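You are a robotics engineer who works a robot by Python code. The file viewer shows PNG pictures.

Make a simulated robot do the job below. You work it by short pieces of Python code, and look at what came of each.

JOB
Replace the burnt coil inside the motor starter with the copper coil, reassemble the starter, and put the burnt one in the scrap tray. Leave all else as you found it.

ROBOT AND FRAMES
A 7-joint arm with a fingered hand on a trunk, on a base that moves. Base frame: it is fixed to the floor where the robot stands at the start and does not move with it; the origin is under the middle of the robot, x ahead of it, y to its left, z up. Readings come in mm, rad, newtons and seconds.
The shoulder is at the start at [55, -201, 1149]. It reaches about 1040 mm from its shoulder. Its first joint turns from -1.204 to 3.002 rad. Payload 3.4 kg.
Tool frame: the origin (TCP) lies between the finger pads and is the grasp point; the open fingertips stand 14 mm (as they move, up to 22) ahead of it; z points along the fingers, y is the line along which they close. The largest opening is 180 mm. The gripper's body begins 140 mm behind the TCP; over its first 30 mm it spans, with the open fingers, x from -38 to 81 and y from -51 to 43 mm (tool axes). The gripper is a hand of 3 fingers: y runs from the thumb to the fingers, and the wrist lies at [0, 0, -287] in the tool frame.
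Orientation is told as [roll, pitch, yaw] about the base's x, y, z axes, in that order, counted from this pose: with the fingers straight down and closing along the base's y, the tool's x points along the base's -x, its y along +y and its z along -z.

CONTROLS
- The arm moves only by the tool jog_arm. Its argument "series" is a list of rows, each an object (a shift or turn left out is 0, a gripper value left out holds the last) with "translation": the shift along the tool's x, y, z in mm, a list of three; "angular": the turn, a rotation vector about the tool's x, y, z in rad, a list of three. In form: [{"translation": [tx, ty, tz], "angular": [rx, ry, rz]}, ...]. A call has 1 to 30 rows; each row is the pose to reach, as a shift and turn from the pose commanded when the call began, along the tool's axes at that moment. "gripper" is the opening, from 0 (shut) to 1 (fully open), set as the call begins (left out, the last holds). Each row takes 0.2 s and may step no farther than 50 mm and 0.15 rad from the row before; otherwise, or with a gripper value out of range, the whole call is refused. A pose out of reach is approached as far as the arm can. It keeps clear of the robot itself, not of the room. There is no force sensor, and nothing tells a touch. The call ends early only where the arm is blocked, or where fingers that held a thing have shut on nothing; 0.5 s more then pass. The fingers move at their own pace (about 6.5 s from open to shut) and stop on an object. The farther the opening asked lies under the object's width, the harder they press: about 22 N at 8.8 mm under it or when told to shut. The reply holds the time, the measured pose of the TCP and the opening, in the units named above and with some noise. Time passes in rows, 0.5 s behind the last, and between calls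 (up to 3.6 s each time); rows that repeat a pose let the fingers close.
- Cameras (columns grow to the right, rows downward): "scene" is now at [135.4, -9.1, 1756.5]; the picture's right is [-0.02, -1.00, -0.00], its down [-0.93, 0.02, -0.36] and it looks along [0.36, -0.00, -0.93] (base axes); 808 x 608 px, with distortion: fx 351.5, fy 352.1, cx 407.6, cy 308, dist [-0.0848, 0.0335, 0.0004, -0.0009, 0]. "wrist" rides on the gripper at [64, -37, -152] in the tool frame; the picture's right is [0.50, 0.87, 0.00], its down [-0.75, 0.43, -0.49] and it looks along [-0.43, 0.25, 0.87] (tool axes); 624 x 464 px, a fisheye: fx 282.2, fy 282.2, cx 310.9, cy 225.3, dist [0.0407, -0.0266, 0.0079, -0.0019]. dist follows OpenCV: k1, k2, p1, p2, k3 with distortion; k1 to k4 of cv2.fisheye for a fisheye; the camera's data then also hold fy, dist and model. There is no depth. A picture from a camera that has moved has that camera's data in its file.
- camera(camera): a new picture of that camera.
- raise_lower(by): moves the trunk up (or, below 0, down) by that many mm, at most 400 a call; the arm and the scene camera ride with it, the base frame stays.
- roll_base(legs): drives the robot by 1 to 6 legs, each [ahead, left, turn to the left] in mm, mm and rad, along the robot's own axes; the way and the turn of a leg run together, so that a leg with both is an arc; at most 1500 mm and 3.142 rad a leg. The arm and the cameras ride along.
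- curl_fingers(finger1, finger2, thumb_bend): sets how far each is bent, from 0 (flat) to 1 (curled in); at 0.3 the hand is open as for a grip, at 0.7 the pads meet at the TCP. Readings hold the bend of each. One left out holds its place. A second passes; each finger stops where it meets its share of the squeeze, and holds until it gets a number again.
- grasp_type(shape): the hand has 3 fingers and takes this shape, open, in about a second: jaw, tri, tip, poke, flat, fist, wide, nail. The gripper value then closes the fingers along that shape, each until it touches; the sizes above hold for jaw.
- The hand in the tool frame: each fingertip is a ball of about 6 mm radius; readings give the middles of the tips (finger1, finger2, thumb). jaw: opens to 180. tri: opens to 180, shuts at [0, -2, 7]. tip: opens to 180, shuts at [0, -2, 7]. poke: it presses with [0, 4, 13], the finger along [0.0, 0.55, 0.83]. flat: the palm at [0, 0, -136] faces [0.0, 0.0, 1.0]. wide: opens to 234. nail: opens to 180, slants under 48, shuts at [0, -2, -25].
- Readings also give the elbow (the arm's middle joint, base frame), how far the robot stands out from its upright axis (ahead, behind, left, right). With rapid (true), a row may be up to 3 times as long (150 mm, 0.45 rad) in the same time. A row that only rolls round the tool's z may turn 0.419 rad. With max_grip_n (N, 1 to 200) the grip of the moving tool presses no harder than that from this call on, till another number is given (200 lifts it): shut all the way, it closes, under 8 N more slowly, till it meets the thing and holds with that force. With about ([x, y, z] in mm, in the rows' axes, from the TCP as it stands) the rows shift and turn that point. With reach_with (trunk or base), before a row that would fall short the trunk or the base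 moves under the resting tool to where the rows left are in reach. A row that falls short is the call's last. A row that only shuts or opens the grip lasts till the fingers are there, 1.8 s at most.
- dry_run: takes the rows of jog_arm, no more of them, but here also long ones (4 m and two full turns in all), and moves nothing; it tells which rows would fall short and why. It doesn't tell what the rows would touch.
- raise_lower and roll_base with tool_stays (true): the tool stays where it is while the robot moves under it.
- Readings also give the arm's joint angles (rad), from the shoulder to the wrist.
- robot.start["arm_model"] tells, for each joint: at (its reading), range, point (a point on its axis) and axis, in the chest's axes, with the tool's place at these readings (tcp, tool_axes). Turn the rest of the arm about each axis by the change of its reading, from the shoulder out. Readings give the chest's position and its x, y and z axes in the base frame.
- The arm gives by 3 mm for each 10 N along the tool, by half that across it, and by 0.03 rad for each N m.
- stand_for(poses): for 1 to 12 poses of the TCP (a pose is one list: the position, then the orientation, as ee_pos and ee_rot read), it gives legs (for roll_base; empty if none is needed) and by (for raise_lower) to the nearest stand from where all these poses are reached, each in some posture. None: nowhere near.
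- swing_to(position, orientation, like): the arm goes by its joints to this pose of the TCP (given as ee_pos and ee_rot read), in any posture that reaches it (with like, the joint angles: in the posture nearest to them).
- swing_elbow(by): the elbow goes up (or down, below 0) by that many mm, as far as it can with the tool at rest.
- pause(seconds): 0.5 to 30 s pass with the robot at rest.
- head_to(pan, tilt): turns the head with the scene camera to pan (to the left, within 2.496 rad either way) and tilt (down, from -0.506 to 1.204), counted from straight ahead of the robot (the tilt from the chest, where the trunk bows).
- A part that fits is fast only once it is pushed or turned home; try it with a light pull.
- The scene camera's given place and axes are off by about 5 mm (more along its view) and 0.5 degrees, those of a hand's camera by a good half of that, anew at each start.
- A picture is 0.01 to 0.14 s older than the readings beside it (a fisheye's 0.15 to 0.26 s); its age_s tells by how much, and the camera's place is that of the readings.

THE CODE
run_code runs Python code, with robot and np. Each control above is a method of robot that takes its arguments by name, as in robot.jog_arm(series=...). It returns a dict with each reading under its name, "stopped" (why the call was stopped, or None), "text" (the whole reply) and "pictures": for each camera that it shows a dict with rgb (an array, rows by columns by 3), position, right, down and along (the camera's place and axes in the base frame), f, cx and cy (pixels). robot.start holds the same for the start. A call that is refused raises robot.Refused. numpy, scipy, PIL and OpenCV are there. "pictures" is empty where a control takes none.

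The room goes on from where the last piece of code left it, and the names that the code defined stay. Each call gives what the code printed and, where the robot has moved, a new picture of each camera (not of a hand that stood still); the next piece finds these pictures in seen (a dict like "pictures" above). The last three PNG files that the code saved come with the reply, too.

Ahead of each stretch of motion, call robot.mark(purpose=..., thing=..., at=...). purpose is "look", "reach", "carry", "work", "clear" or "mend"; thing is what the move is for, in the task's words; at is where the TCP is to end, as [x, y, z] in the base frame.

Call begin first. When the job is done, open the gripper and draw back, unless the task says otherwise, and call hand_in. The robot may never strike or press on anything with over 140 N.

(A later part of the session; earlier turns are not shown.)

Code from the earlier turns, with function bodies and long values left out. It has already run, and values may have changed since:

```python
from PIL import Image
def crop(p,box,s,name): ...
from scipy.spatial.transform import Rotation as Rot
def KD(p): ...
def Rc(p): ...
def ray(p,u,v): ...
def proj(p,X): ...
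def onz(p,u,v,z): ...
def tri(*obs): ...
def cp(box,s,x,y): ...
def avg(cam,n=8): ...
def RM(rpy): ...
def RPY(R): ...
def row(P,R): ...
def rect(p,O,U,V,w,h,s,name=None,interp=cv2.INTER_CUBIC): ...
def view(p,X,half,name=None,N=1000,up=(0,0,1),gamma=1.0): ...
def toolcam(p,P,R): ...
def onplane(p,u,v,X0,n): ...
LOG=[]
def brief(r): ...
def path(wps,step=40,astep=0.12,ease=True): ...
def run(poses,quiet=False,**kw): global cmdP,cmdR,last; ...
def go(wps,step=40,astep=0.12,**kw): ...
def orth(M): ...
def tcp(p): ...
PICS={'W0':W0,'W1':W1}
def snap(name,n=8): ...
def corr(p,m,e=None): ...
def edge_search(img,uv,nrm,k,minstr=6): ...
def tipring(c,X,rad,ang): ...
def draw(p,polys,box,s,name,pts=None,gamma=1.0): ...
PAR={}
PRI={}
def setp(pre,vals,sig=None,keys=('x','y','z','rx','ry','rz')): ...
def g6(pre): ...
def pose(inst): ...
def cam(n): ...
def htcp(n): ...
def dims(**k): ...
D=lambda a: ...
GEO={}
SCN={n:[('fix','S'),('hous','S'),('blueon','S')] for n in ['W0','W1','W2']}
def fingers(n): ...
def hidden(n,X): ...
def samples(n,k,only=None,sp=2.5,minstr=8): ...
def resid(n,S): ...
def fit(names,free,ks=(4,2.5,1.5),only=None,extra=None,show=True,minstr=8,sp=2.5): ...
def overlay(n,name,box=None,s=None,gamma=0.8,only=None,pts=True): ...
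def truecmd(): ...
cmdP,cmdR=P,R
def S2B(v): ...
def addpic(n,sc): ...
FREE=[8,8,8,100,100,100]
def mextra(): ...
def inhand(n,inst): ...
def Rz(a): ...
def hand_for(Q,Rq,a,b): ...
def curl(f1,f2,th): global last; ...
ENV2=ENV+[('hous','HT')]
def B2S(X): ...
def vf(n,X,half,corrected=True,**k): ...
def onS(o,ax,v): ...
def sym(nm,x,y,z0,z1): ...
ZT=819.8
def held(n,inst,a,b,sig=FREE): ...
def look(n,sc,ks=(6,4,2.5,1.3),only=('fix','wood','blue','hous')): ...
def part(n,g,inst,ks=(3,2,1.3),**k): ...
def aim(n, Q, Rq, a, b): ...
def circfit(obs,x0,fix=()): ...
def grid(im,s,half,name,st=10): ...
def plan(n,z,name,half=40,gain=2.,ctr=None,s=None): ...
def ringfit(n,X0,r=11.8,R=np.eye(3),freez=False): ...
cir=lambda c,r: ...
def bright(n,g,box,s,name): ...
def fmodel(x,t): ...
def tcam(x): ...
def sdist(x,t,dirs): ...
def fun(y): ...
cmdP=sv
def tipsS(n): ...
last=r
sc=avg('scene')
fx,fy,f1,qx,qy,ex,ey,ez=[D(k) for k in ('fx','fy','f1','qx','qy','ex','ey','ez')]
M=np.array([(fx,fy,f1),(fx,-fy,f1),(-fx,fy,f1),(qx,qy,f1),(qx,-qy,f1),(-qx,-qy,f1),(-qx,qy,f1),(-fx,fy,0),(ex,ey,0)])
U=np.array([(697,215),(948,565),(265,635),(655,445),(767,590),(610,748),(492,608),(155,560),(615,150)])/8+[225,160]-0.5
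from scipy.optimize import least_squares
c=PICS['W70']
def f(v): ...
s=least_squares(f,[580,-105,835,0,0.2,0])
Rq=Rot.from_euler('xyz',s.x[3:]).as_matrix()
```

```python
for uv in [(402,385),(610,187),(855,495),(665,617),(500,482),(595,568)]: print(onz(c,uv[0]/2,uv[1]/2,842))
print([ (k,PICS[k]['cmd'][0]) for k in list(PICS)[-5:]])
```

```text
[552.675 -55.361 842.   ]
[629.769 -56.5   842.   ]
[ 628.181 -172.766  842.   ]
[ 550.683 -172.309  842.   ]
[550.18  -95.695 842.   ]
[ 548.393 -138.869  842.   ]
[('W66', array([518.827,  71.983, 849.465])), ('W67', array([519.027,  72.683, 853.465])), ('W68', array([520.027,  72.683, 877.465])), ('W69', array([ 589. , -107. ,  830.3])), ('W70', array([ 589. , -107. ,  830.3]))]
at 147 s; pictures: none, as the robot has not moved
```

```python
for i,r in enumerate(LOG):
    if i>len(LOG)-48: print(i,r.get('time'),B2S(np.array(r['ee_pos'])).round(1),round(r['ee_rot'][2],3),r.get('bend'),r.get('fingertips'))
print(N0, g6('N0') if 'N0.x' in PAR else None)
print([k[:-2] for k in PAR if k.endswith('.x') and not k.startswith('W')])
```

```text
34 75.8 [-19.5   1.4  19. ] 1.537 [0.5, 0.5, 0.5] [[44.4, 26.3, 6.9], [-44.1, 25.9, 6.7], [-0.6, -51.3, 6.8]]
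35 77.3 [-17.9   1.9  18.1] 1.537 [0.6, 0.61, 0.56] [[25.3, 14.5, 8.0], [-23.2, 13.9, 7.7], [0.4, -39.3, 7.0]]
36 78.0 [-19.9   1.   19.1] 1.541 [0.61, 0.61, 0.56] [[23.3, 13.2, 9.8], [-22.3, 12.0, 8.9], [0.3, -39.3, 7.9]]
37 78.9 [-19.9  -0.5  18.6] 1.537 [0.61, 0.62, 0.51] [[23.3, 13.2, 9.8], [-21.0, 12.9, 8.7], [0.2, -51.0, 8.8]]
38 80.0 [-18.2   0.   23.6] 1.537 [0.65, 0.65, 0.52] [[16.1, 9.1, 6.6], [-15.0, 9.4, 6.5], [0.3, -46.5, 8.2]]
39 80.8 [-18.4   1.4  20.5] 1.537 [0.65, 0.65, 0.52] [[16.1, 9.1, 6.6], [-15.0, 9.4, 6.5], [0.3, -46.5, 8.2]]
40 82.2 [-18.1   1.   22. ] 1.536 [0.69, 0.67, 0.57] [[8.4, 4.3, 7.7], [-10.5, 6.6, 8.5], [-0.3, -36.2, 7.7]]
41 84.0 [-19.1   2.4  19. ] 1.538 [0.68, 0.66, 0.52] [[7.4, 6.9, 5.8], [-13.4, 8.0, 6.6], [-0.2, -47.7, 8.2]]
42 85.1 [-19.3   2.8  18.9] 1.537 [0.66, 0.66, 0.52] [[13.6, 8.3, 6.8], [-13.1, 7.5, 8.0], [-0.1, -46.6, 8.1]]
43 86.6 [-19.3   1.2  20.1] 1.537 [0.67, 0.67, 0.55] [[11.6, 7.3, 8.5], [-10.9, 7.0, 9.8], [-0.2, -38.6, 7.3]]
44 88.7 [-18.1   0.   46.7] 1.54 [0.67, 0.68, 0.56] [[11.0, 7.4, 10.3], [-9.0, 4.8, 9.2], [-0.4, -37.5, 7.6]]
45 89.6 [-18.    0.   46.8] 1.536 [0.67, 0.67, 0.52] [[12.1, 7.1, 7.5], [-10.6, 6.7, 8.0], [0.1, -47.0, 7.5]]
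46 90.9 [-19.2   1.3  23. ] 1.536 [0.67, 0.67, 0.52] [[12.1, 7.1, 7.5], [-10.6, 6.7, 8.0], [0.1, -47.0, 7.5]]
47 92.3 [-17.5  -0.5  18.5] 1.536 [0.67, 0.67, 0.52] [[11.4, 5.8, 7.2], [-11.2, 7.6, 6.5], [0.1, -47.0, 7.5]]
48 93.8 [-17.4  -0.5  19. ] 1.536 [0.67, 0.67, 0.55] [[10.6, 7.5, 8.0], [-13.0, 7.4, 7.8], [-0.5, -40.7, 7.7]]
49 96.2 [-18.    1.   60.4] 1.539 [0.67, 0.67, 0.57] [[12.2, 6.7, 6.5], [-11.0, 5.7, 8.1], [0.0, -36.2, 6.7]]
50 97.1 [-18.1   1.2  60.6] 1.54 [0.67, 0.67, 0.53] [[12.2, 6.7, 6.5], [-11.0, 5.7, 8.1], [-0.2, -45.4, 6.7]]
51 99.1 [-19.8   1.3  18.3] 1.54 [0.67, 0.67, 0.53] [[10.9, 7.3, 6.4], [-11.5, 6.8, 7.0], [-0.2, -45.4, 6.7]]
52 100.2 [-17.4   0.4  16.5] 1.538 [0.67, 0.67, 0.53] [[13.1, 5.1, 7.2], [-11.5, 6.8, 7.0], [-0.2, -45.4, 6.7]]
53 101.6 [-15.8  -0.1  18.9] 1.538 [0.67, 0.68, 0.56] [[11.6, 6.6, 6.8], [-12.2, 5.4, 5.7], [0.5, -39.9, 8.8]]
54 103.2 [-16.3  -0.1  22.7] 1.536 [0.66, 0.67, 0.59] [[10.3, 12.4, 8.7], [-9.7, 9.5, 7.7], [0.6, -32.4, 8.4]]
55 104.3 [-16.9   1.2  22. ] 1.537 [0.66, 0.66, 0.55] [[12.5, 7.7, 7.6], [-12.7, 8.1, 6.9], [0.5, -41.0, 7.1]]
56 108.3 [ -0.5 -15.9  23.6] 3.105 [0.66, 0.66, 0.55] [[12.5, 7.7, 7.6], [-12.7, 8.1, 6.9], [-0.4, -40.5, 7.4]]
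57 109.1 [ -0.4 -16.   23.6] 3.1 [0.66, 0.66, 0.56] [[12.5, 7.7, 7.6], [-12.7, 8.1, 6.9], [0.2, -37.9, 7.0]]
58 110.6 [ -1.7 -14.4  18.5] 3.104 [0.66, 0.66, 0.57] [[13.6, 7.9, 7.6], [-13.8, 7.9, 7.2], [0.6, -35.9, 8.1]]
59 111.6 [ -1.7 -14.5  18.6] 3.101 [0.68, 0.68, 0.57] [[9.1, 5.3, 6.6], [-8.5, 5.2, 7.9], [0.6, -35.9, 8.1]]
60 113.3 [ -1.  -14.2  26.1] 3.101 [0.68, 0.68, 0.59] [[9.1, 5.3, 6.6], [-9.7, 4.7, 7.4], [-0.1, -31.9, 7.7]]
61 114.4 [ -1.1 -14.   25.9] 3.101 [0.66, 0.66, 0.56] [[14.0, 8.0, 7.6], [-13.0, 6.7, 7.2], [0.1, -37.8, 8.5]]
62 115.6 [ -0.9 -15.4  18.8] 3.103 [0.66, 0.66, 0.55] [[12.5, 6.8, 6.6], [-13.0, 6.7, 7.2], [-0.4, -37.8, 7.2]]
63 116.5 [ -1.2 -13.9  18.6] 3.101 [0.66, 0.66, 0.57] [[14.5, 8.3, 8.4], [-13.0, 6.7, 7.2], [0.3, -37.5, 8.4]]
64 118.0 [ -0.9 -11.4  16.9] 3.105 [0.66, 0.66, 0.57] [[13.3, 8.3, 7.0], [-13.7, 7.3, 8.3], [0.0, -35.2, 6.4]]
65 119.7 [ -0.2 -15.1  20.3] 3.109 [0.66, 0.66, 0.57] [[14.0, 7.8, 7.4], [-13.1, 8.2, 6.6], [0.6, -37.7, 8.1]]
66 121.1 [  0.5 -15.4  18.8] 3.109 [0.66, 0.66, 0.56] [[14.0, 7.8, 7.4], [-12.1, 7.3, 7.6], [0.6, -39.2, 7.4]]
67 122.3 [ -1.7 -13.6  19.1] 3.109 [0.66, 0.66, 0.57] [[14.0, 7.8, 7.4], [-12.1, 7.3, 7.6], [0.4, -38.9, 7.5]]
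68 123.2 [ -1.1 -12.7  17.2] 3.107 [0.67, 0.67, 0.57] [[11.0, 7.7, 7.3], [-12.6, 7.1, 7.3], [0.7, -35.5, 7.8]]
69 124.2 [ -1.4 -13.6  19.7] 3.107 [0.67, 0.67, 0.58] [[12.2, 6.7, 7.5], [-11.6, 7.6, 6.3], [-0.4, -33.8, 8.7]]
70 125.0 [ -1.4 -13.3  19.9] 3.107 [0.67, 0.67, 0.59] [[11.0, 6.8, 7.9], [-10.3, 6.0, 8.3], [-0.4, -33.8, 8.7]]
71 127.3 [ -1.3 -13.9  26.3] 3.107 [0.68, 0.67, 0.62] [[9.3, 7.3, 8.0], [-10.4, 6.2, 9.1], [-0.3, -24.5, 7.4]]
72 128.7 [ 0.8  0.8 59.8] -3.005 [0.68, 0.67, 0.62] [[9.3, 7.3, 8.0], [-10.4, 6.2, 9.1], [-0.3, -24.5, 7.4]]
73 132.3 [ 0.9  0.8 59.9] -3.005 [0.64, 0.64, 0.48] [[25.7, 15.1, -24.7], [-25.8, 14.5, -24.9], [0.4, -30.1, -25.1]]
74 134.1 [-1.4 -3.  -7.5] -2.97 [0.65, 0.65, 0.48] [[23.1, 14.1, -24.4], [-23.2, 14.0, -25.3], [0.3, -28.2, -24.7]]
75 136.2 [ -0.7  -4.1 -14.1] -2.969 [0.64, 0.64, 0.48] [[26.0, 14.6, -25.4], [-25.4, 15.2, -24.6], [0.3, -29.1, -26.4]]
76 137.5 [ -0.3  -3.8 -13.9] -2.968 [0.68, 0.68, 0.48] [[20.6, 11.9, -25.7], [-20.8, 11.6, -25.6], [-0.3, -23.6, -25.4]]
77 139.1 [ 1.8 -3.7 -7.4] -2.908 [0.68, 0.68, 0.48] [[20.6, 11.9, -25.7], [-19.8, 11.4, -25.3], [-0.4, -23.3, -26.6]]
78 140.5 [-0.4 -3.6 -2.1] -2.837 [0.69, 0.67, 0.48] [[18.9, 10.9, -26.0], [-21.0, 11.0, -24.4], [-0.4, -23.3, -26.6]]
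79 142.6 [ 0.5 -3.2 22.1] -2.82 [0.69, 0.68, 0.48] [[18.9, 10.9, -26.0], [-21.7, 11.3, -26.4], [0.2, -22.9, -25.5]]
80 146.9 [  77.4 -181.5  -27.1] -2.822 [0.69, 0.68, 0.48] [[18.9, 10.9, -26.0], [-19.1, 11.6, -25.7], [0.2, -22.9, -25.5]]
Traceback (most recent call last):
  File "code85", line 4, in <module>
    print(N0, g6('N0') if 'N0.x' in PAR else None)
          ^^
NameError: name 'N0' is not defined
at 147 s; pictures: none, as the robot has not moved
```

```python
robot.mark(purpose='carry',thing='burnt coil',at=[603,-109,831])
go([((596,-108,832.5),None),((603,-109,831),None)],step=5)
robot.mark(purpose='clear',thing='burnt coil',at=[603,-109,880])
run([(cmdP,cmdR)],gripper=0.262)
snap('W71'); bright('W71',1.6,(160,80,460,330),4,'a.png')
print(pose('N0'))
```

```text
t 148.5 pos [604.7, -108.7, 830.8] rot [0.005, 0.0, -2.822] open 31.7 bend [0.7, 0.68, 0.48] stopped None
  tips [[17.2, 9.9, -25.6], [-19.7, 11.9, -24.9], [0.2, -22.9, -25.5]] q [1.799, 0.585, -1.822, 1.45, -1.464, 1.4, -1.047]
  cmd [ 603. -109.  831.] [ 0.005  0.001 -2.821] err [ 1.7  0.3 -0.2]
t 149.6 pos [604.6, -108.9, 830.8] rot [0.005, 0.0, -2.822] open 46.2 bend [0.64, 0.64, 0.48] stopped None
  tips [[25.1, 15.1, -24.7], [-25.8, 14.7, -25.9], [-0.1, -30.3, -24.4]] q [1.799, 0.586, -1.822, 1.45, -1.464, 1.4, -1.047]
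  cmd [ 603. -109.  831.] [ 0.005  0.001 -2.821] err [ 1.6  0.1 -0.2]
W71 tcp from cam [ 602.648 -109.152  829.813] [ 0.006 -0.    -2.82 ] minus cmd [-0.352 -0.152 -1.187]
(array([513.671, 176.639, 821.373]), array([[-0.999, -0.047, -0.001],
       [ 0.047, -0.999, -0.   ],
       [-0.001, -0.   ,  1.   ]]))
at 150 s; pictures: scene, wrist, a.png
```

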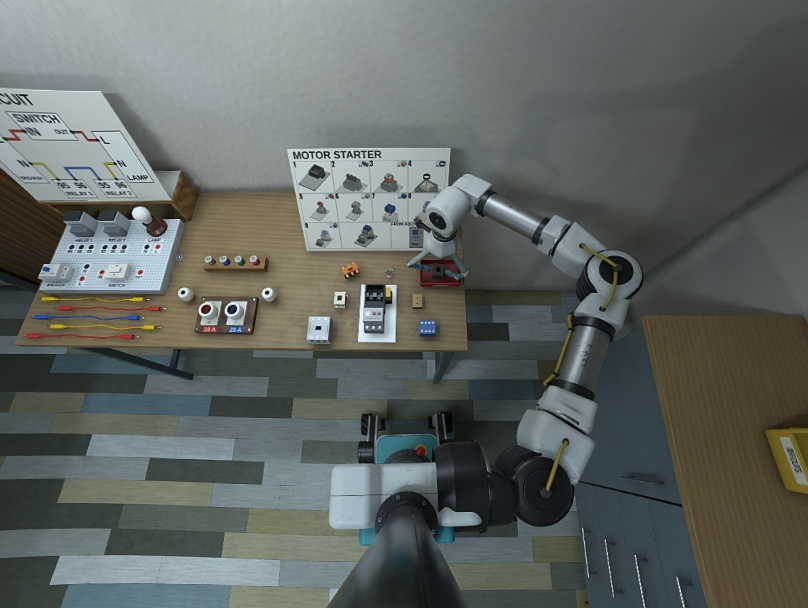

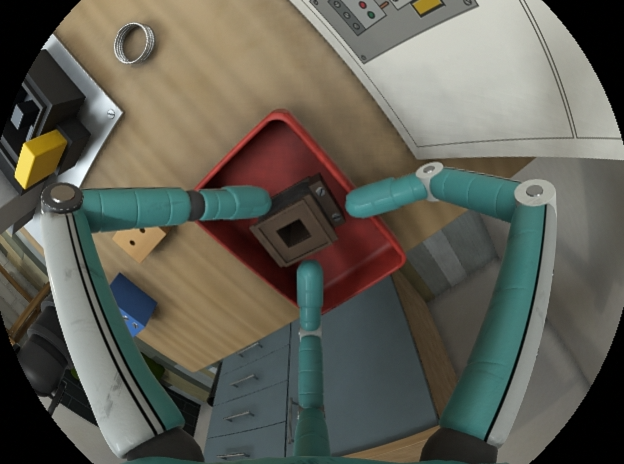

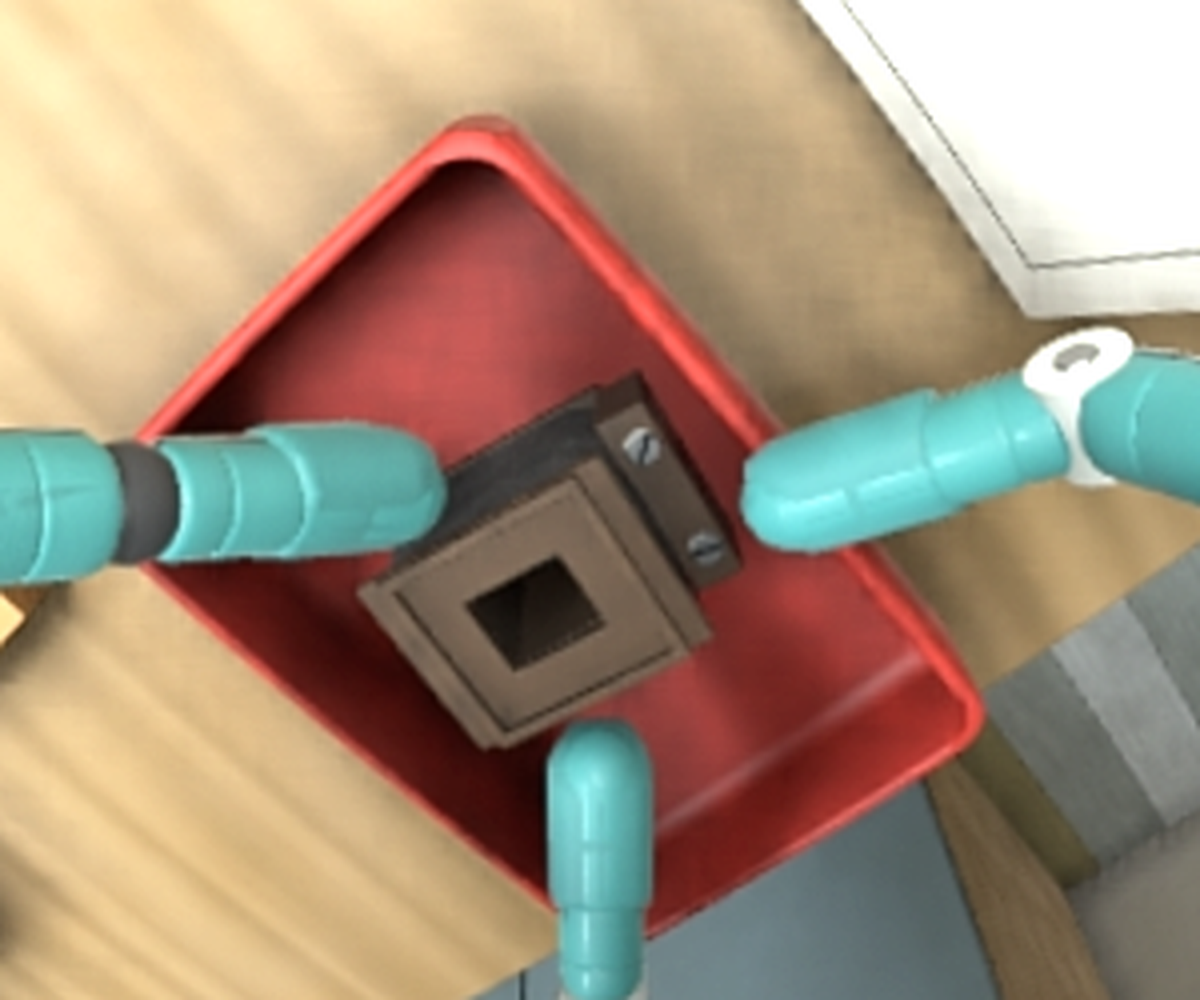

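```python
R270=Rz(4.666-(2*np.pi-2.821))@cmdR
wps=[((598,-100,885),cmdR),((560,60,910),Rz(0.7)@cmdR),((535.1,175.6,895),R270),((535.1,175.6,885),R270)]
ps=path(wps,35,0.12); ps.insert(-1,((ps[-1][0]*3+ps[-2][0])/4,ps[-1][1])); print(len(ps))
d=robot.dry_run(series=[row(P,R) for P,R in ps]); print(d['text'][:400])
```

```text
14
every row is in reach
fingertips at the last pose, as now bent (base frame): [[552.0, 200.0, 910.0], [549.0, 149.0, 910.0], [505.0, 177.0, 909.0]]
at 150 s; pictures: scene, wrist
```

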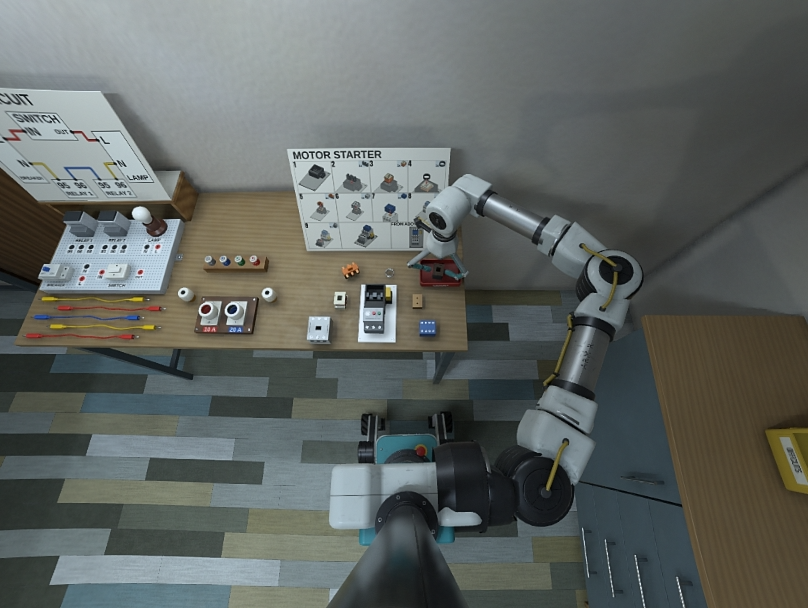

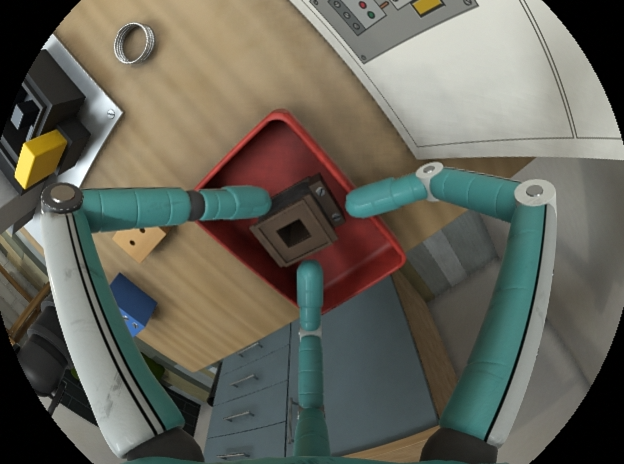

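```python
robot.mark(purpose='reach',thing='copper coil',at=[535.1,175.6,850])
run(ps,max_grip_n=9)
curl(0.67,0.67,0.50)
snap('W72'); look('W72',ENV2); bright('W72',1.2,(0,0,624,464),2,'a.png')
```

```text
t 152.9 pos [534.8, 175.4, 883.8] rot [0.002, -0.002, -1.622] open 47.9 bend [0.64, 0.64, 0.48] stopped None
  tips [[26.0, 15.5, -24.7], [-25.8, 14.7, -25.9], [-0.1, -30.3, -24.4]] q [1.813, -0.005, -1.693, 1.216, -1.415, 1.501, -1.881]
  cmd [535.1 175.6 885. ] [ 0.005  0.001 -1.617] err [-0.3 -0.2 -1.2]
t 154.3 pos [534.9, 175.4, 883.8] rot [0.002, -0.002, -1.622] open 19.0 bend [0.69, 0.69, 0.48] stopped None
  tips [[15.0, 9.0, -17.0], [-15.6, 9.4, -15.6], [0.4, -22.0, -16.3]] q [1.813, -0.005, -1.693, 1.216, -1.415, 1.501, -1.88]
W72 tcp from cam [535.173 175.843 883.564] [ 0.002  0.    -1.623] minus cmd [ 0.073  0.243 -1.436]
W72 hand [535.515 176.097 883.078] [ 0.003 -0.    -1.622] minus cmd [ 0.415  0.497 -1.922] res 0.2
at 154 s; pictures: scene, wrist, a.png
```

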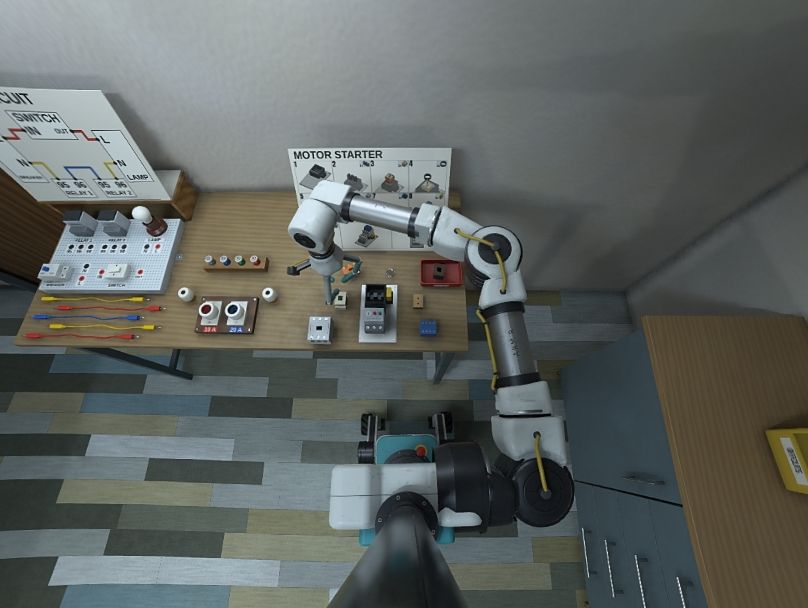

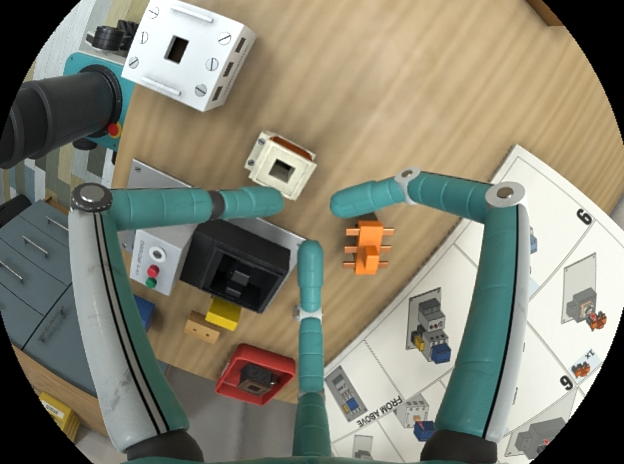

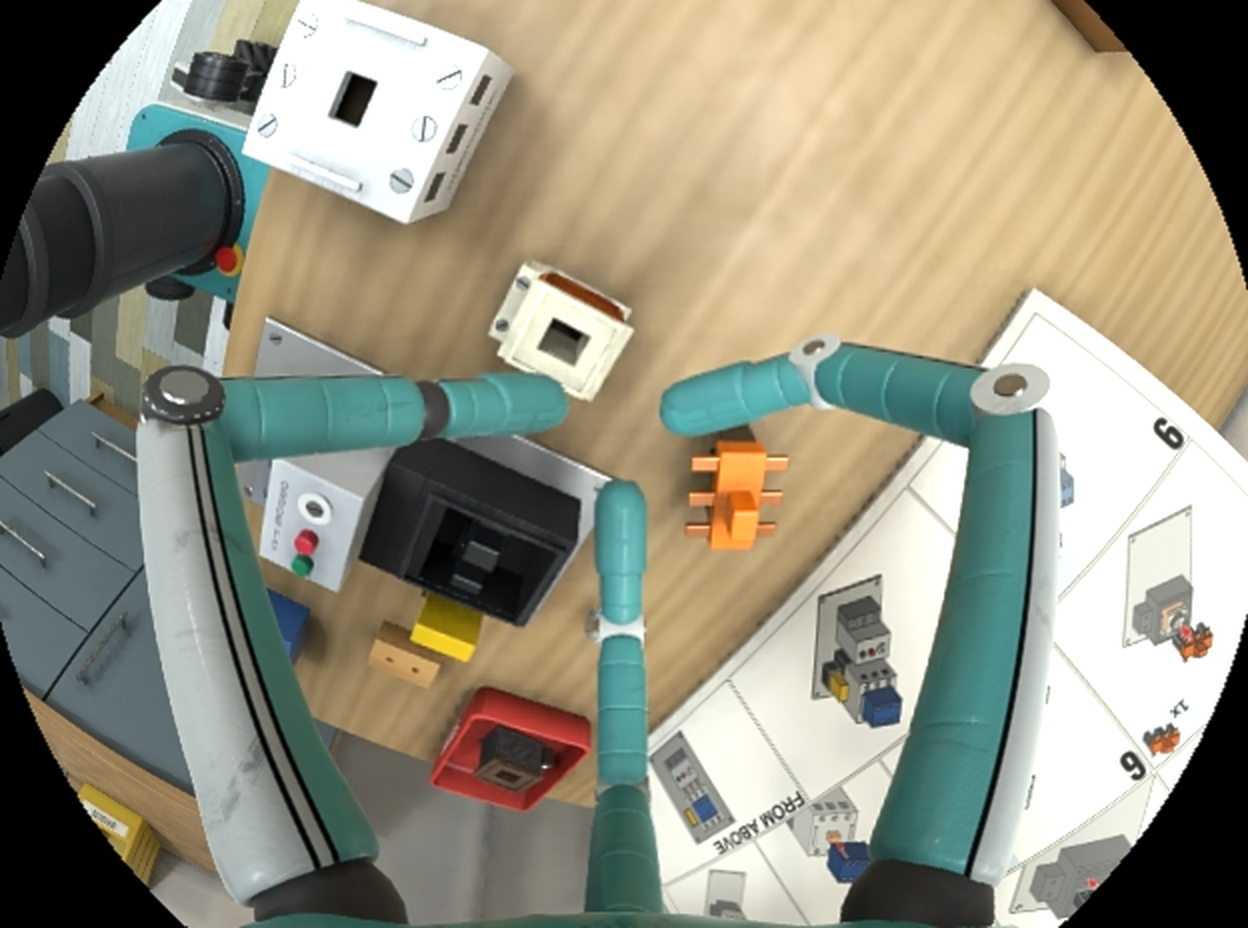

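```python
setp('N1',g6('N0'),FREE); part('W72','coil','N1'); print(g6('N1'))
overlay('W72','a.png',only=('coil',))
plan('W72',-2.4,'b.png',gain=3.)
print(list(GEO))
```

```text
{'W72': (186, 0.11)}
N1 x=513.00(0.28) y=175.79(0.22) z=822.49(0.66) rx=-45.67(6.47) ry=25.84(12.71) rz=3082.01(6.39)
in hand W72 N1 [ -1.459 -22.621  60.537] [ 0.047 -0.025 -1.58 ]
[ 512.998  175.791  822.485  -45.674   25.843 3082.01 ]
['blue', 'hous', 'blueon', 'fix', 'wood', 'car', 'core', 'coil', 'rim']
at 154 s; pictures: a.png, b.png
```

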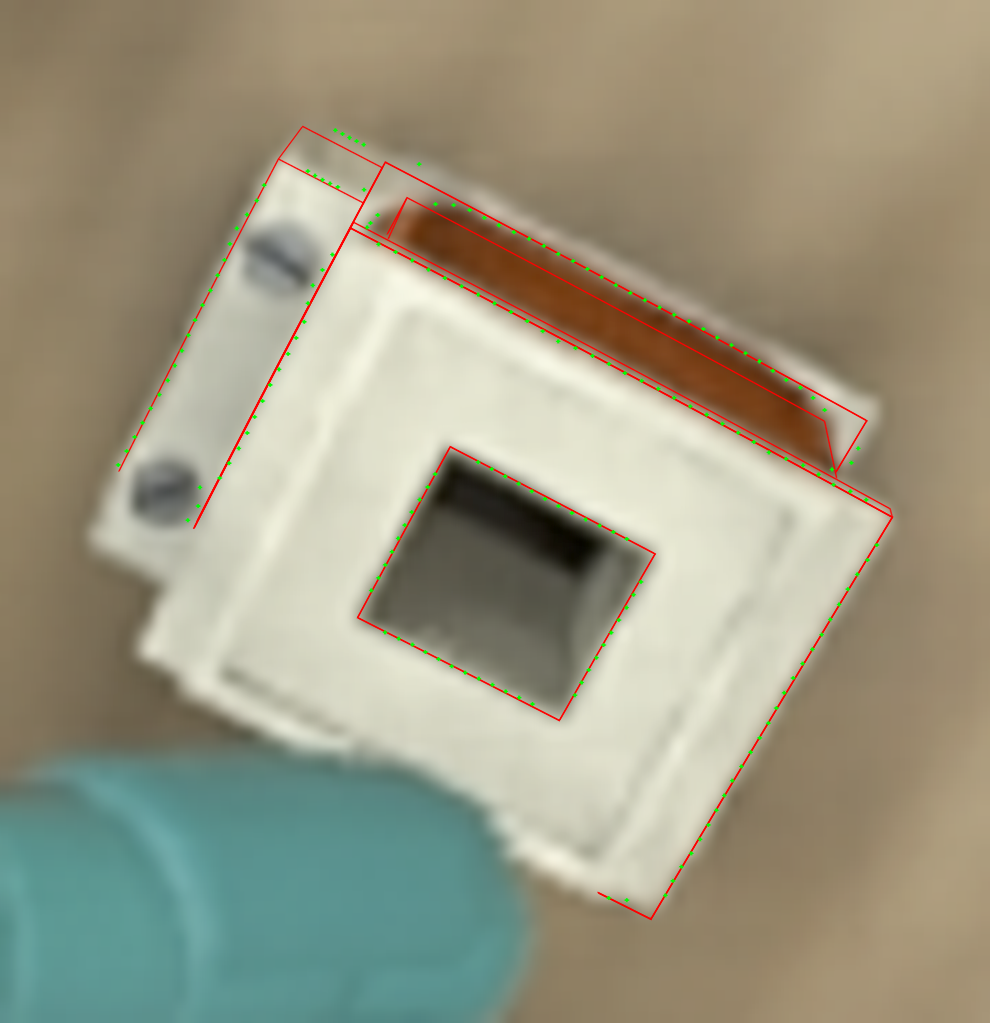

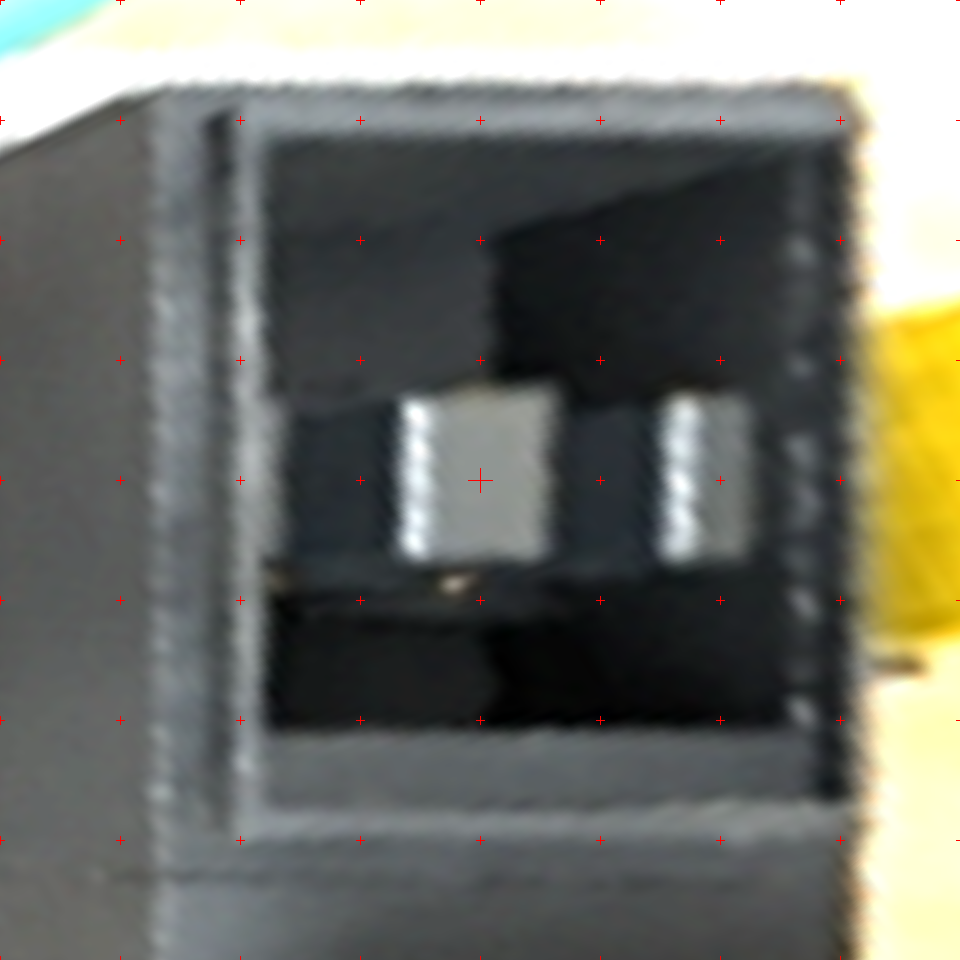

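```python
last=robot.grasp_type(shape='jaw'); LOG.append(last); brief(last)
curl(0.665,0.665,0.50)
snap('W73'); look('W73',ENV2)
```

```text
t 155.2 pos [534.9, 175.5, 883.8] rot [0.002, -0.002, -1.622] open 179.1 bend [0.3, 0.31, 0.3] stopped None
  tips [[83.0, 47.5, 7.9], [-80.8, 47.1, 8.3], [0.1, -95.1, 8.2]] q [1.813, -0.005, -1.693, 1.216, -1.415, 1.501, -1.88]
t 156.7 pos [534.9, 175.4, 883.8] rot [0.002, -0.002, -1.622] open 97.6 bend [0.47, 0.48, 0.36] stopped None
  tips [[48.9, 28.4, 15.3], [-47.8, 28.4, 15.6], [-0.5, -72.7, 9.7]] q [1.813, -0.005, -1.693, 1.216, -1.415, 1.501, -1.88]
W73 tcp from cam [535.165 175.842 883.463] [ 0.002  0.    -1.623] minus cmd [ 0.065  0.242 -1.537]
W73 hand [535.504 176.082 883.177] [ 0.002  0.    -1.623] minus cmd [ 0.404  0.482 -1.823] res 0.23
at 157 s; pictures: scene, wrist
```

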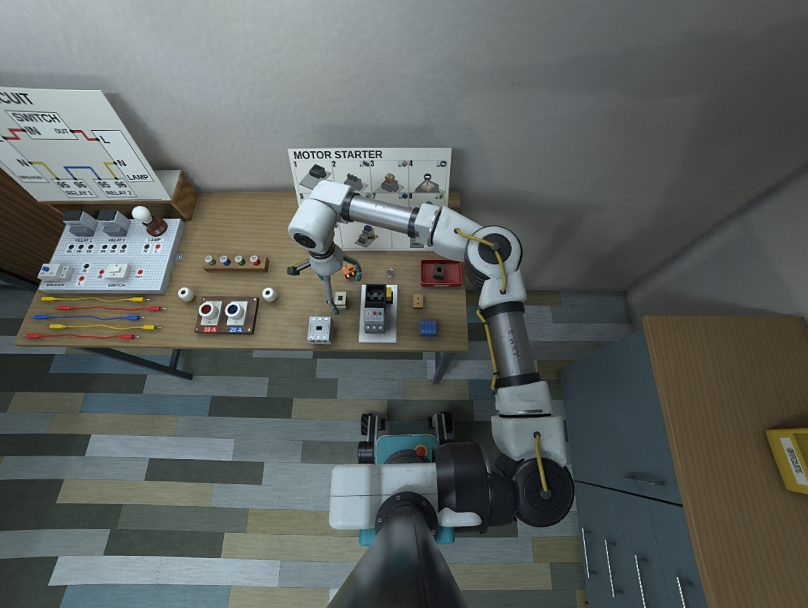

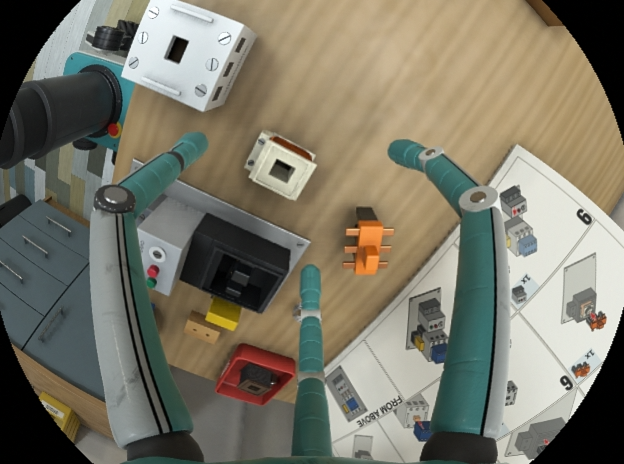

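```python
for k,v in dict(ufx=19,ufy=15.6,uf1=26.8,uqx=7.2,uqy=6.3,uex=25.15,uey=14.9,uez=14.3,uwy=14.3).items(): PAR['d.'+k]=v; PRI['d.'+k]=(v,0.7)
GEO['cu']=lambda:[sym('_fl',D('ufx'),D('ufy'),D('uf1')-.01,D('uf1')),sym('#fl',D('ufx'),D('ufy'),D('uf1')-1.5,D('uf1')),sym('_hole',D('uqx'),D('uqy'),D('uf1'),D('uf1')+.01),sym('#wind',16.5,13.5,1,D('uf1')-2),sym('_wb',12,D('uwy'),1.49,1.5),('term',(D('ufx'),-D('uey'),0),(D('uex'),D('uey'),D('uez')))]
UD=['d.'+k for k in ('ufx','ufy','uf1','uqx','uqy','uex','uey','uez','uwy')]
setp('N1',[513.6,176.6,ZT,0,0,3090],[3,3,0.01,0.01,0.01,50])
for n in ('W72','W73'): SCN[n]=list(ENV2)+[('cu','N1')]
fit(['W72','W73'],['N1']+UD,ks=(2.5,1.5,1.2),only=('cu',),sp=1.2)
overlay('W73','a.png',only=('cu',))
```

```text
{'W72': (196, 0.1), 'W73': (232, 0.11)}
N1 x=513.86(0.06) y=176.00(0.17) z=819.80(0.01) rx=-0.00(0.01) ry=-0.00(0.01) rz=3090.77(4.03)
d.ufx ufx=19.10(0.08)
d.ufy ufy=16.14(0.08)
d.uf1 uf1=26.99(0.50)
d.uqx uqx=7.37(0.09)
d.uqy uqy=6.41(0.10)
d.uex uex=25.82(0.11)
d.uey uey=15.07(0.16)
d.uez uez=14.40(0.52)
d.uwy uwy=14.89(0.19)
at 157 s; pictures: a.png
```

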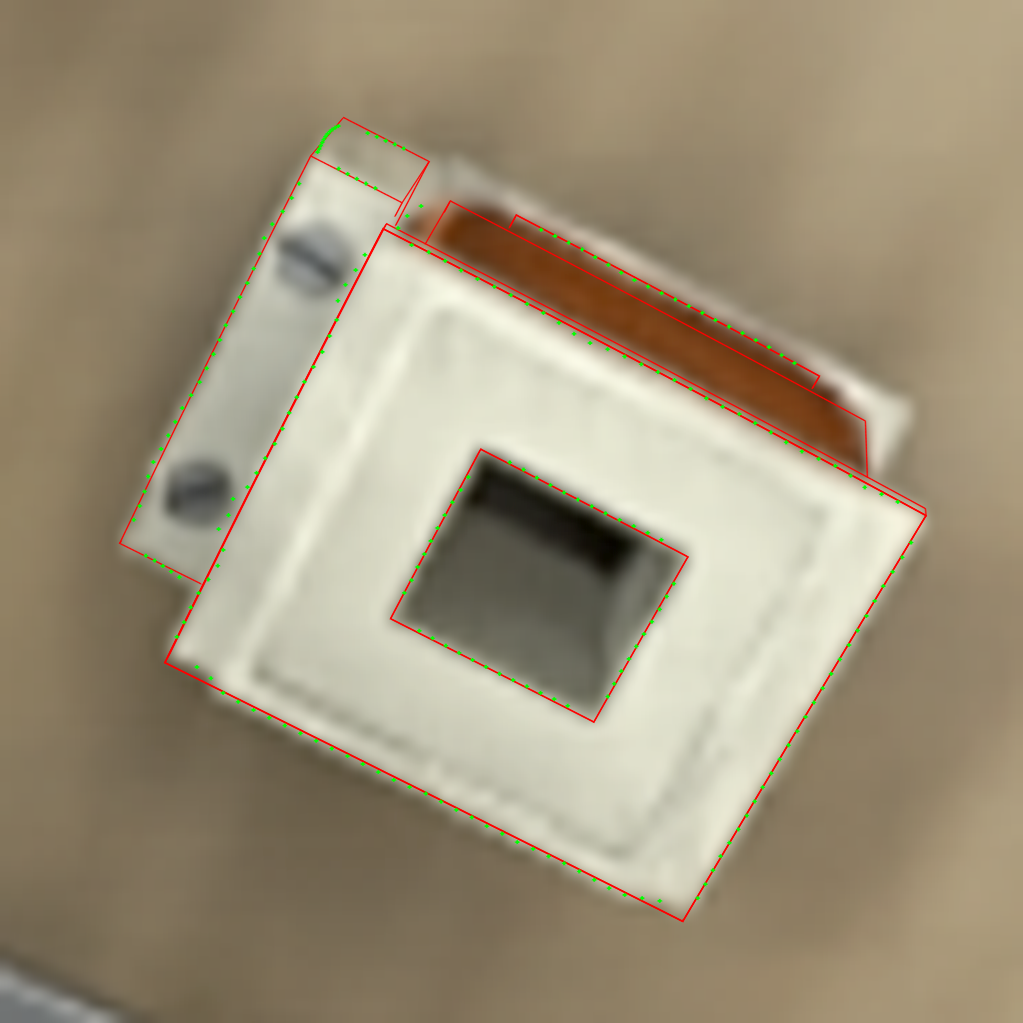

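```python
r=robot.camera(camera='wrist'); print(r['text'][:600]); Image.fromarray(r['pictures']['wrist']['rgb']).save('a.png')
```

```text
taken
at 157 s; pictures: a.png
```

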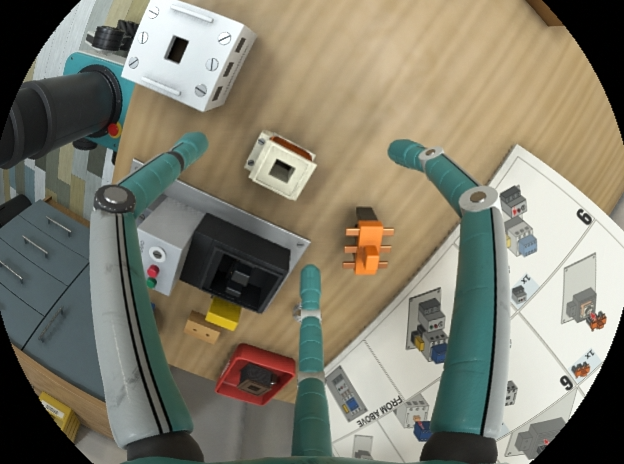

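```python
def slide(P,fr,R=None,**kw):
    P=np.array(P,float); P0=cmdP.copy(); R0_=cmdR.copy(); rv=Rot.from_matrix(R0_.T@(cmdR if R is None else R)).as_rotvec()
    return run([(P0+(P-P0)*f,R0_@Rot.from_rotvec(rv*f).as_matrix()) for f in fr],**kw)
slide((535.4,174.5,868),[.1,.25,.5,.75,.92,1])
snap('W74'); look('W74',ENV2)
```

```text
t 158.6 pos [534.8, 175.6, 867.8] rot [0.002, -0.002, -1.622] open 45.8 bend [0.66, 0.66, 0.5] stopped None
  tips [[12.6, 8.5, 6.9], [-13.7, 8.3, 8.7], [-0.6, -52.2, 7.2]] q [1.792, -0.005, -1.705, 1.218, -1.431, 1.482, -1.878]
  cmd [535.4 174.5 868. ] [ 0.005  0.001 -1.617] err [-0.6  1.1 -0.2]
W74 tcp from cam [535.255 175.601 868.392] [ 0.002  0.001 -1.623] minus cmd [-0.145  1.101  0.392]
W74 hand [535.631 175.637 867.767] [ 0.004  0.001 -1.623] minus cmd [ 0.231  1.137 -0.233] res 0.29
at 159 s; pictures: scene, wrist
```

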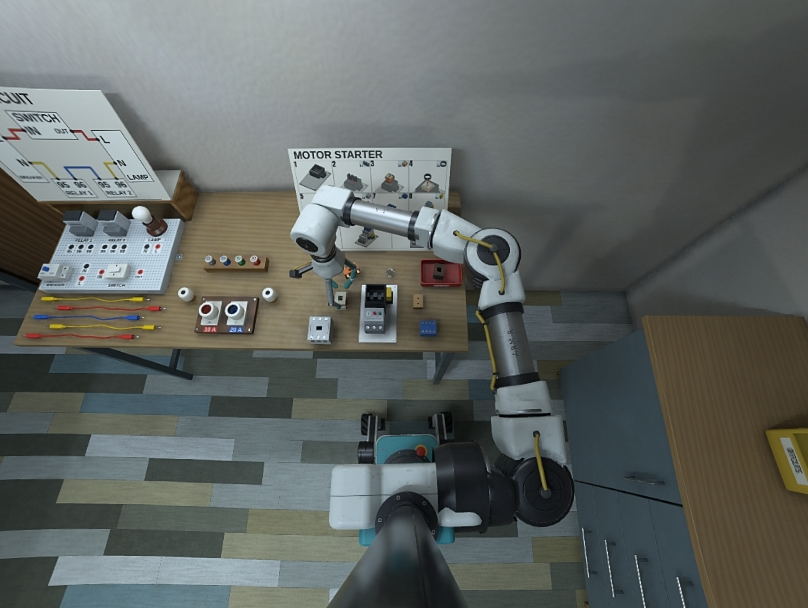

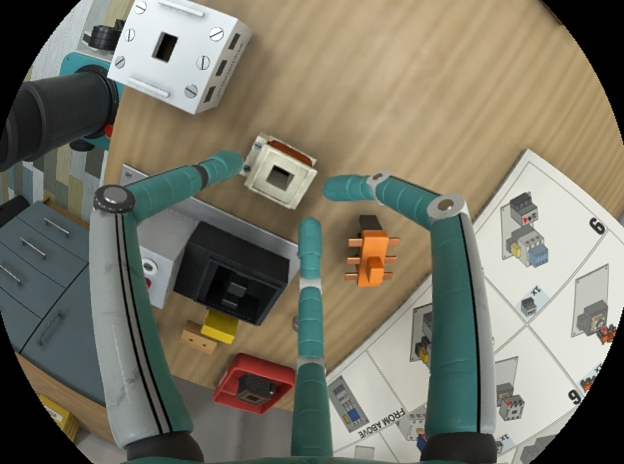

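```python
slide((534.0,174.1,850.2),[.25,.6,.87,.97,1])
snap('W75'); look('W75',ENV2)
for n in ('W74','W75'): SCN[n]=list(ENV2)+[('cu','N1')]
fit(['W73','W74','W75'],['N1']+UD,ks=(2,1.5,1.2),only=('cu',),sp=1.2); inhand('W75','N1')
overlay('W75','a.png',box=(200,130,380,280),only=('cu',))
```

```text
t 159.9 pos [535.3, 174.4, 850.1] rot [0.002, -0.002, -1.622] open 45.8 bend [0.66, 0.66, 0.5] stopped None
  tips [[12.6, 8.5, 6.9], [-14.0, 7.9, 7.0], [0.2, -50.5, 7.4]] q [1.77, -0.005, -1.719, 1.22, -1.449, 1.461, -1.874]
  cmd [534.  174.1 850.2] [ 0.005  0.001 -1.617] err [ 1.3  0.3 -0.1]
W75 tcp from cam [533.942 174.312 849.701] [ 0.002 -0.002 -1.623] minus cmd [-0.058  0.212 -0.499]
W75 hand [534.829 175.19  850.767] [ 0.003 -0.001 -1.623] minus cmd [0.829 1.09  0.567] res 0.26
{'W73': (232, 0.1), 'W74': (229, 0.13), 'W75': (220, 0.16)}
N1 x=513.89(0.05) y=175.91(0.15) z=819.80(0.01) rx=-0.00(0.01) ry=-0.00(0.01) rz=3090.95(3.08)
d.ufx ufx=19.11(0.06)
d.ufy ufy=16.31(0.06)
d.uf1 uf1=26.87(0.40)
d.uqx uqx=7.43(0.07)
d.uqy uqy=6.46(0.08)
d.uex uex=25.84(0.10)
d.uey uey=15.13(0.12)
d.uez uez=14.02(0.47)
d.uwy uwy=15.00(0.17)
in hand W75 N1 [ -0.319 -21.021  30.916] [-0.001 -0.003 -1.57 ]
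at 160 s; pictures: scene, wrist, a.png
```

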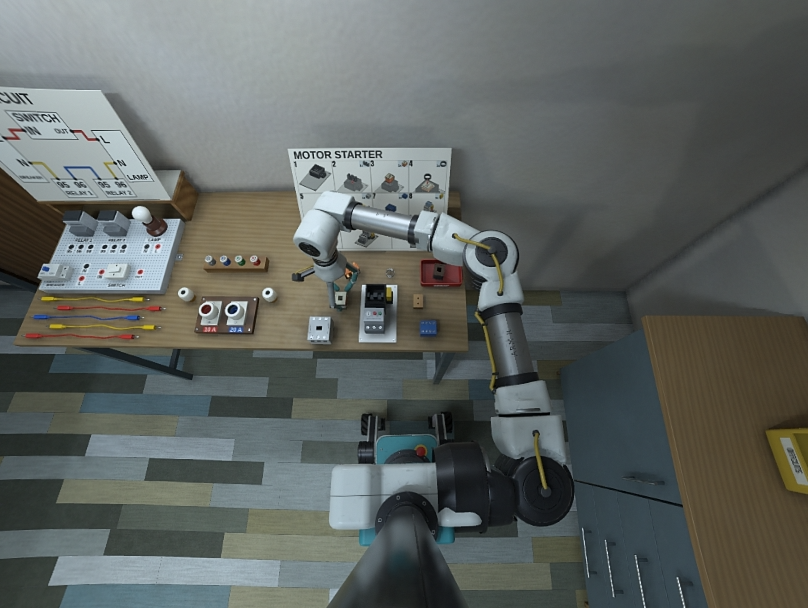

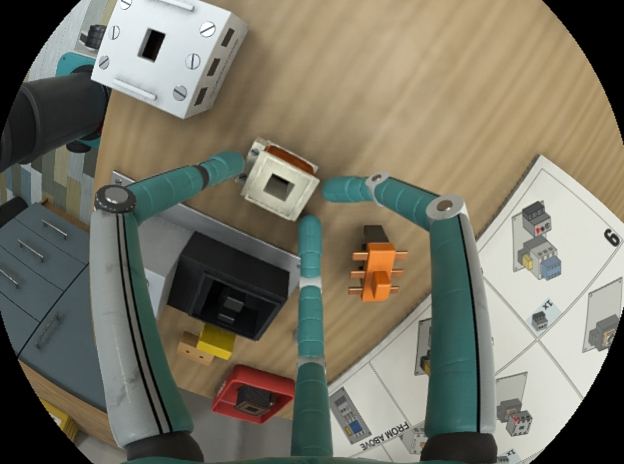

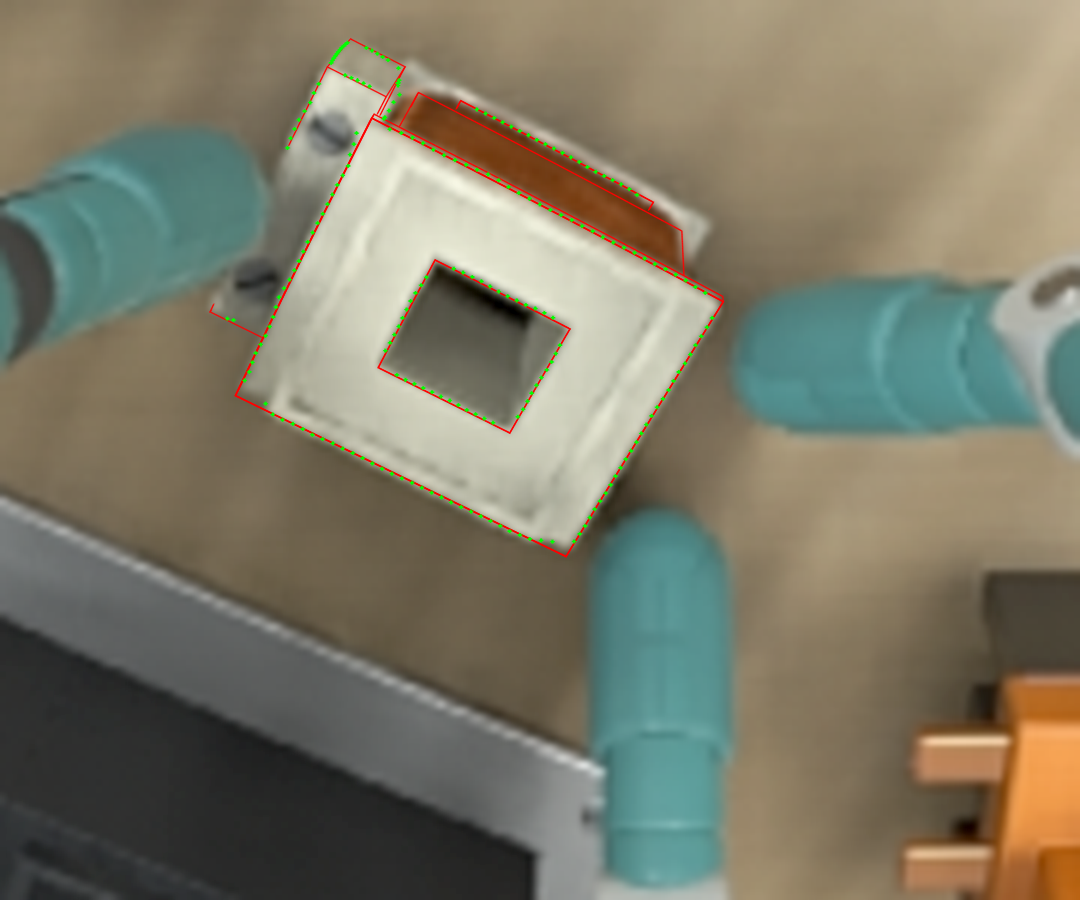

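```python
curl(0.678,0.678,0.565)
snap('W76'); look('W76',ENV2); setp('N76',g6('N1'),FREE); a,b=part('W76','cu','N76')
overlay('W76','a.png',box=(200,130,380,280),only=('cu',))
```

```text
t 161.3 pos [535.4, 174.5, 849.7] rot [0.002, -0.002, -1.622] open 32.4 bend [0.67, 0.67, 0.55] stopped None
  tips [[12.4, 5.5, 7.7], [-11.8, 5.5, 7.5], [0.1, -40.2, 7.3]] q [1.77, -0.005, -1.719, 1.22, -1.449, 1.461, -1.874]
W76 tcp from cam [533.967 174.448 849.291] [ 0.002 -0.002 -1.623] minus cmd [-0.033  0.348 -0.909]
W76 hand [535.011 175.353 849.529] [ 0.003 -0.001 -1.622] minus cmd [ 1.011  1.253 -0.671] res 0.23
{'W76': (151, 0.12)}
N76 x=512.73(0.18) y=176.72(0.24) z=821.44(0.49) rx=0.52(6.10) ry=29.36(8.99) rz=3088.58(7.78)
in hand W76 N76 [  0.251 -22.394  28.032] [ 0.    -0.032 -1.572]
at 161 s; pictures: scene, wrist, a.png
```

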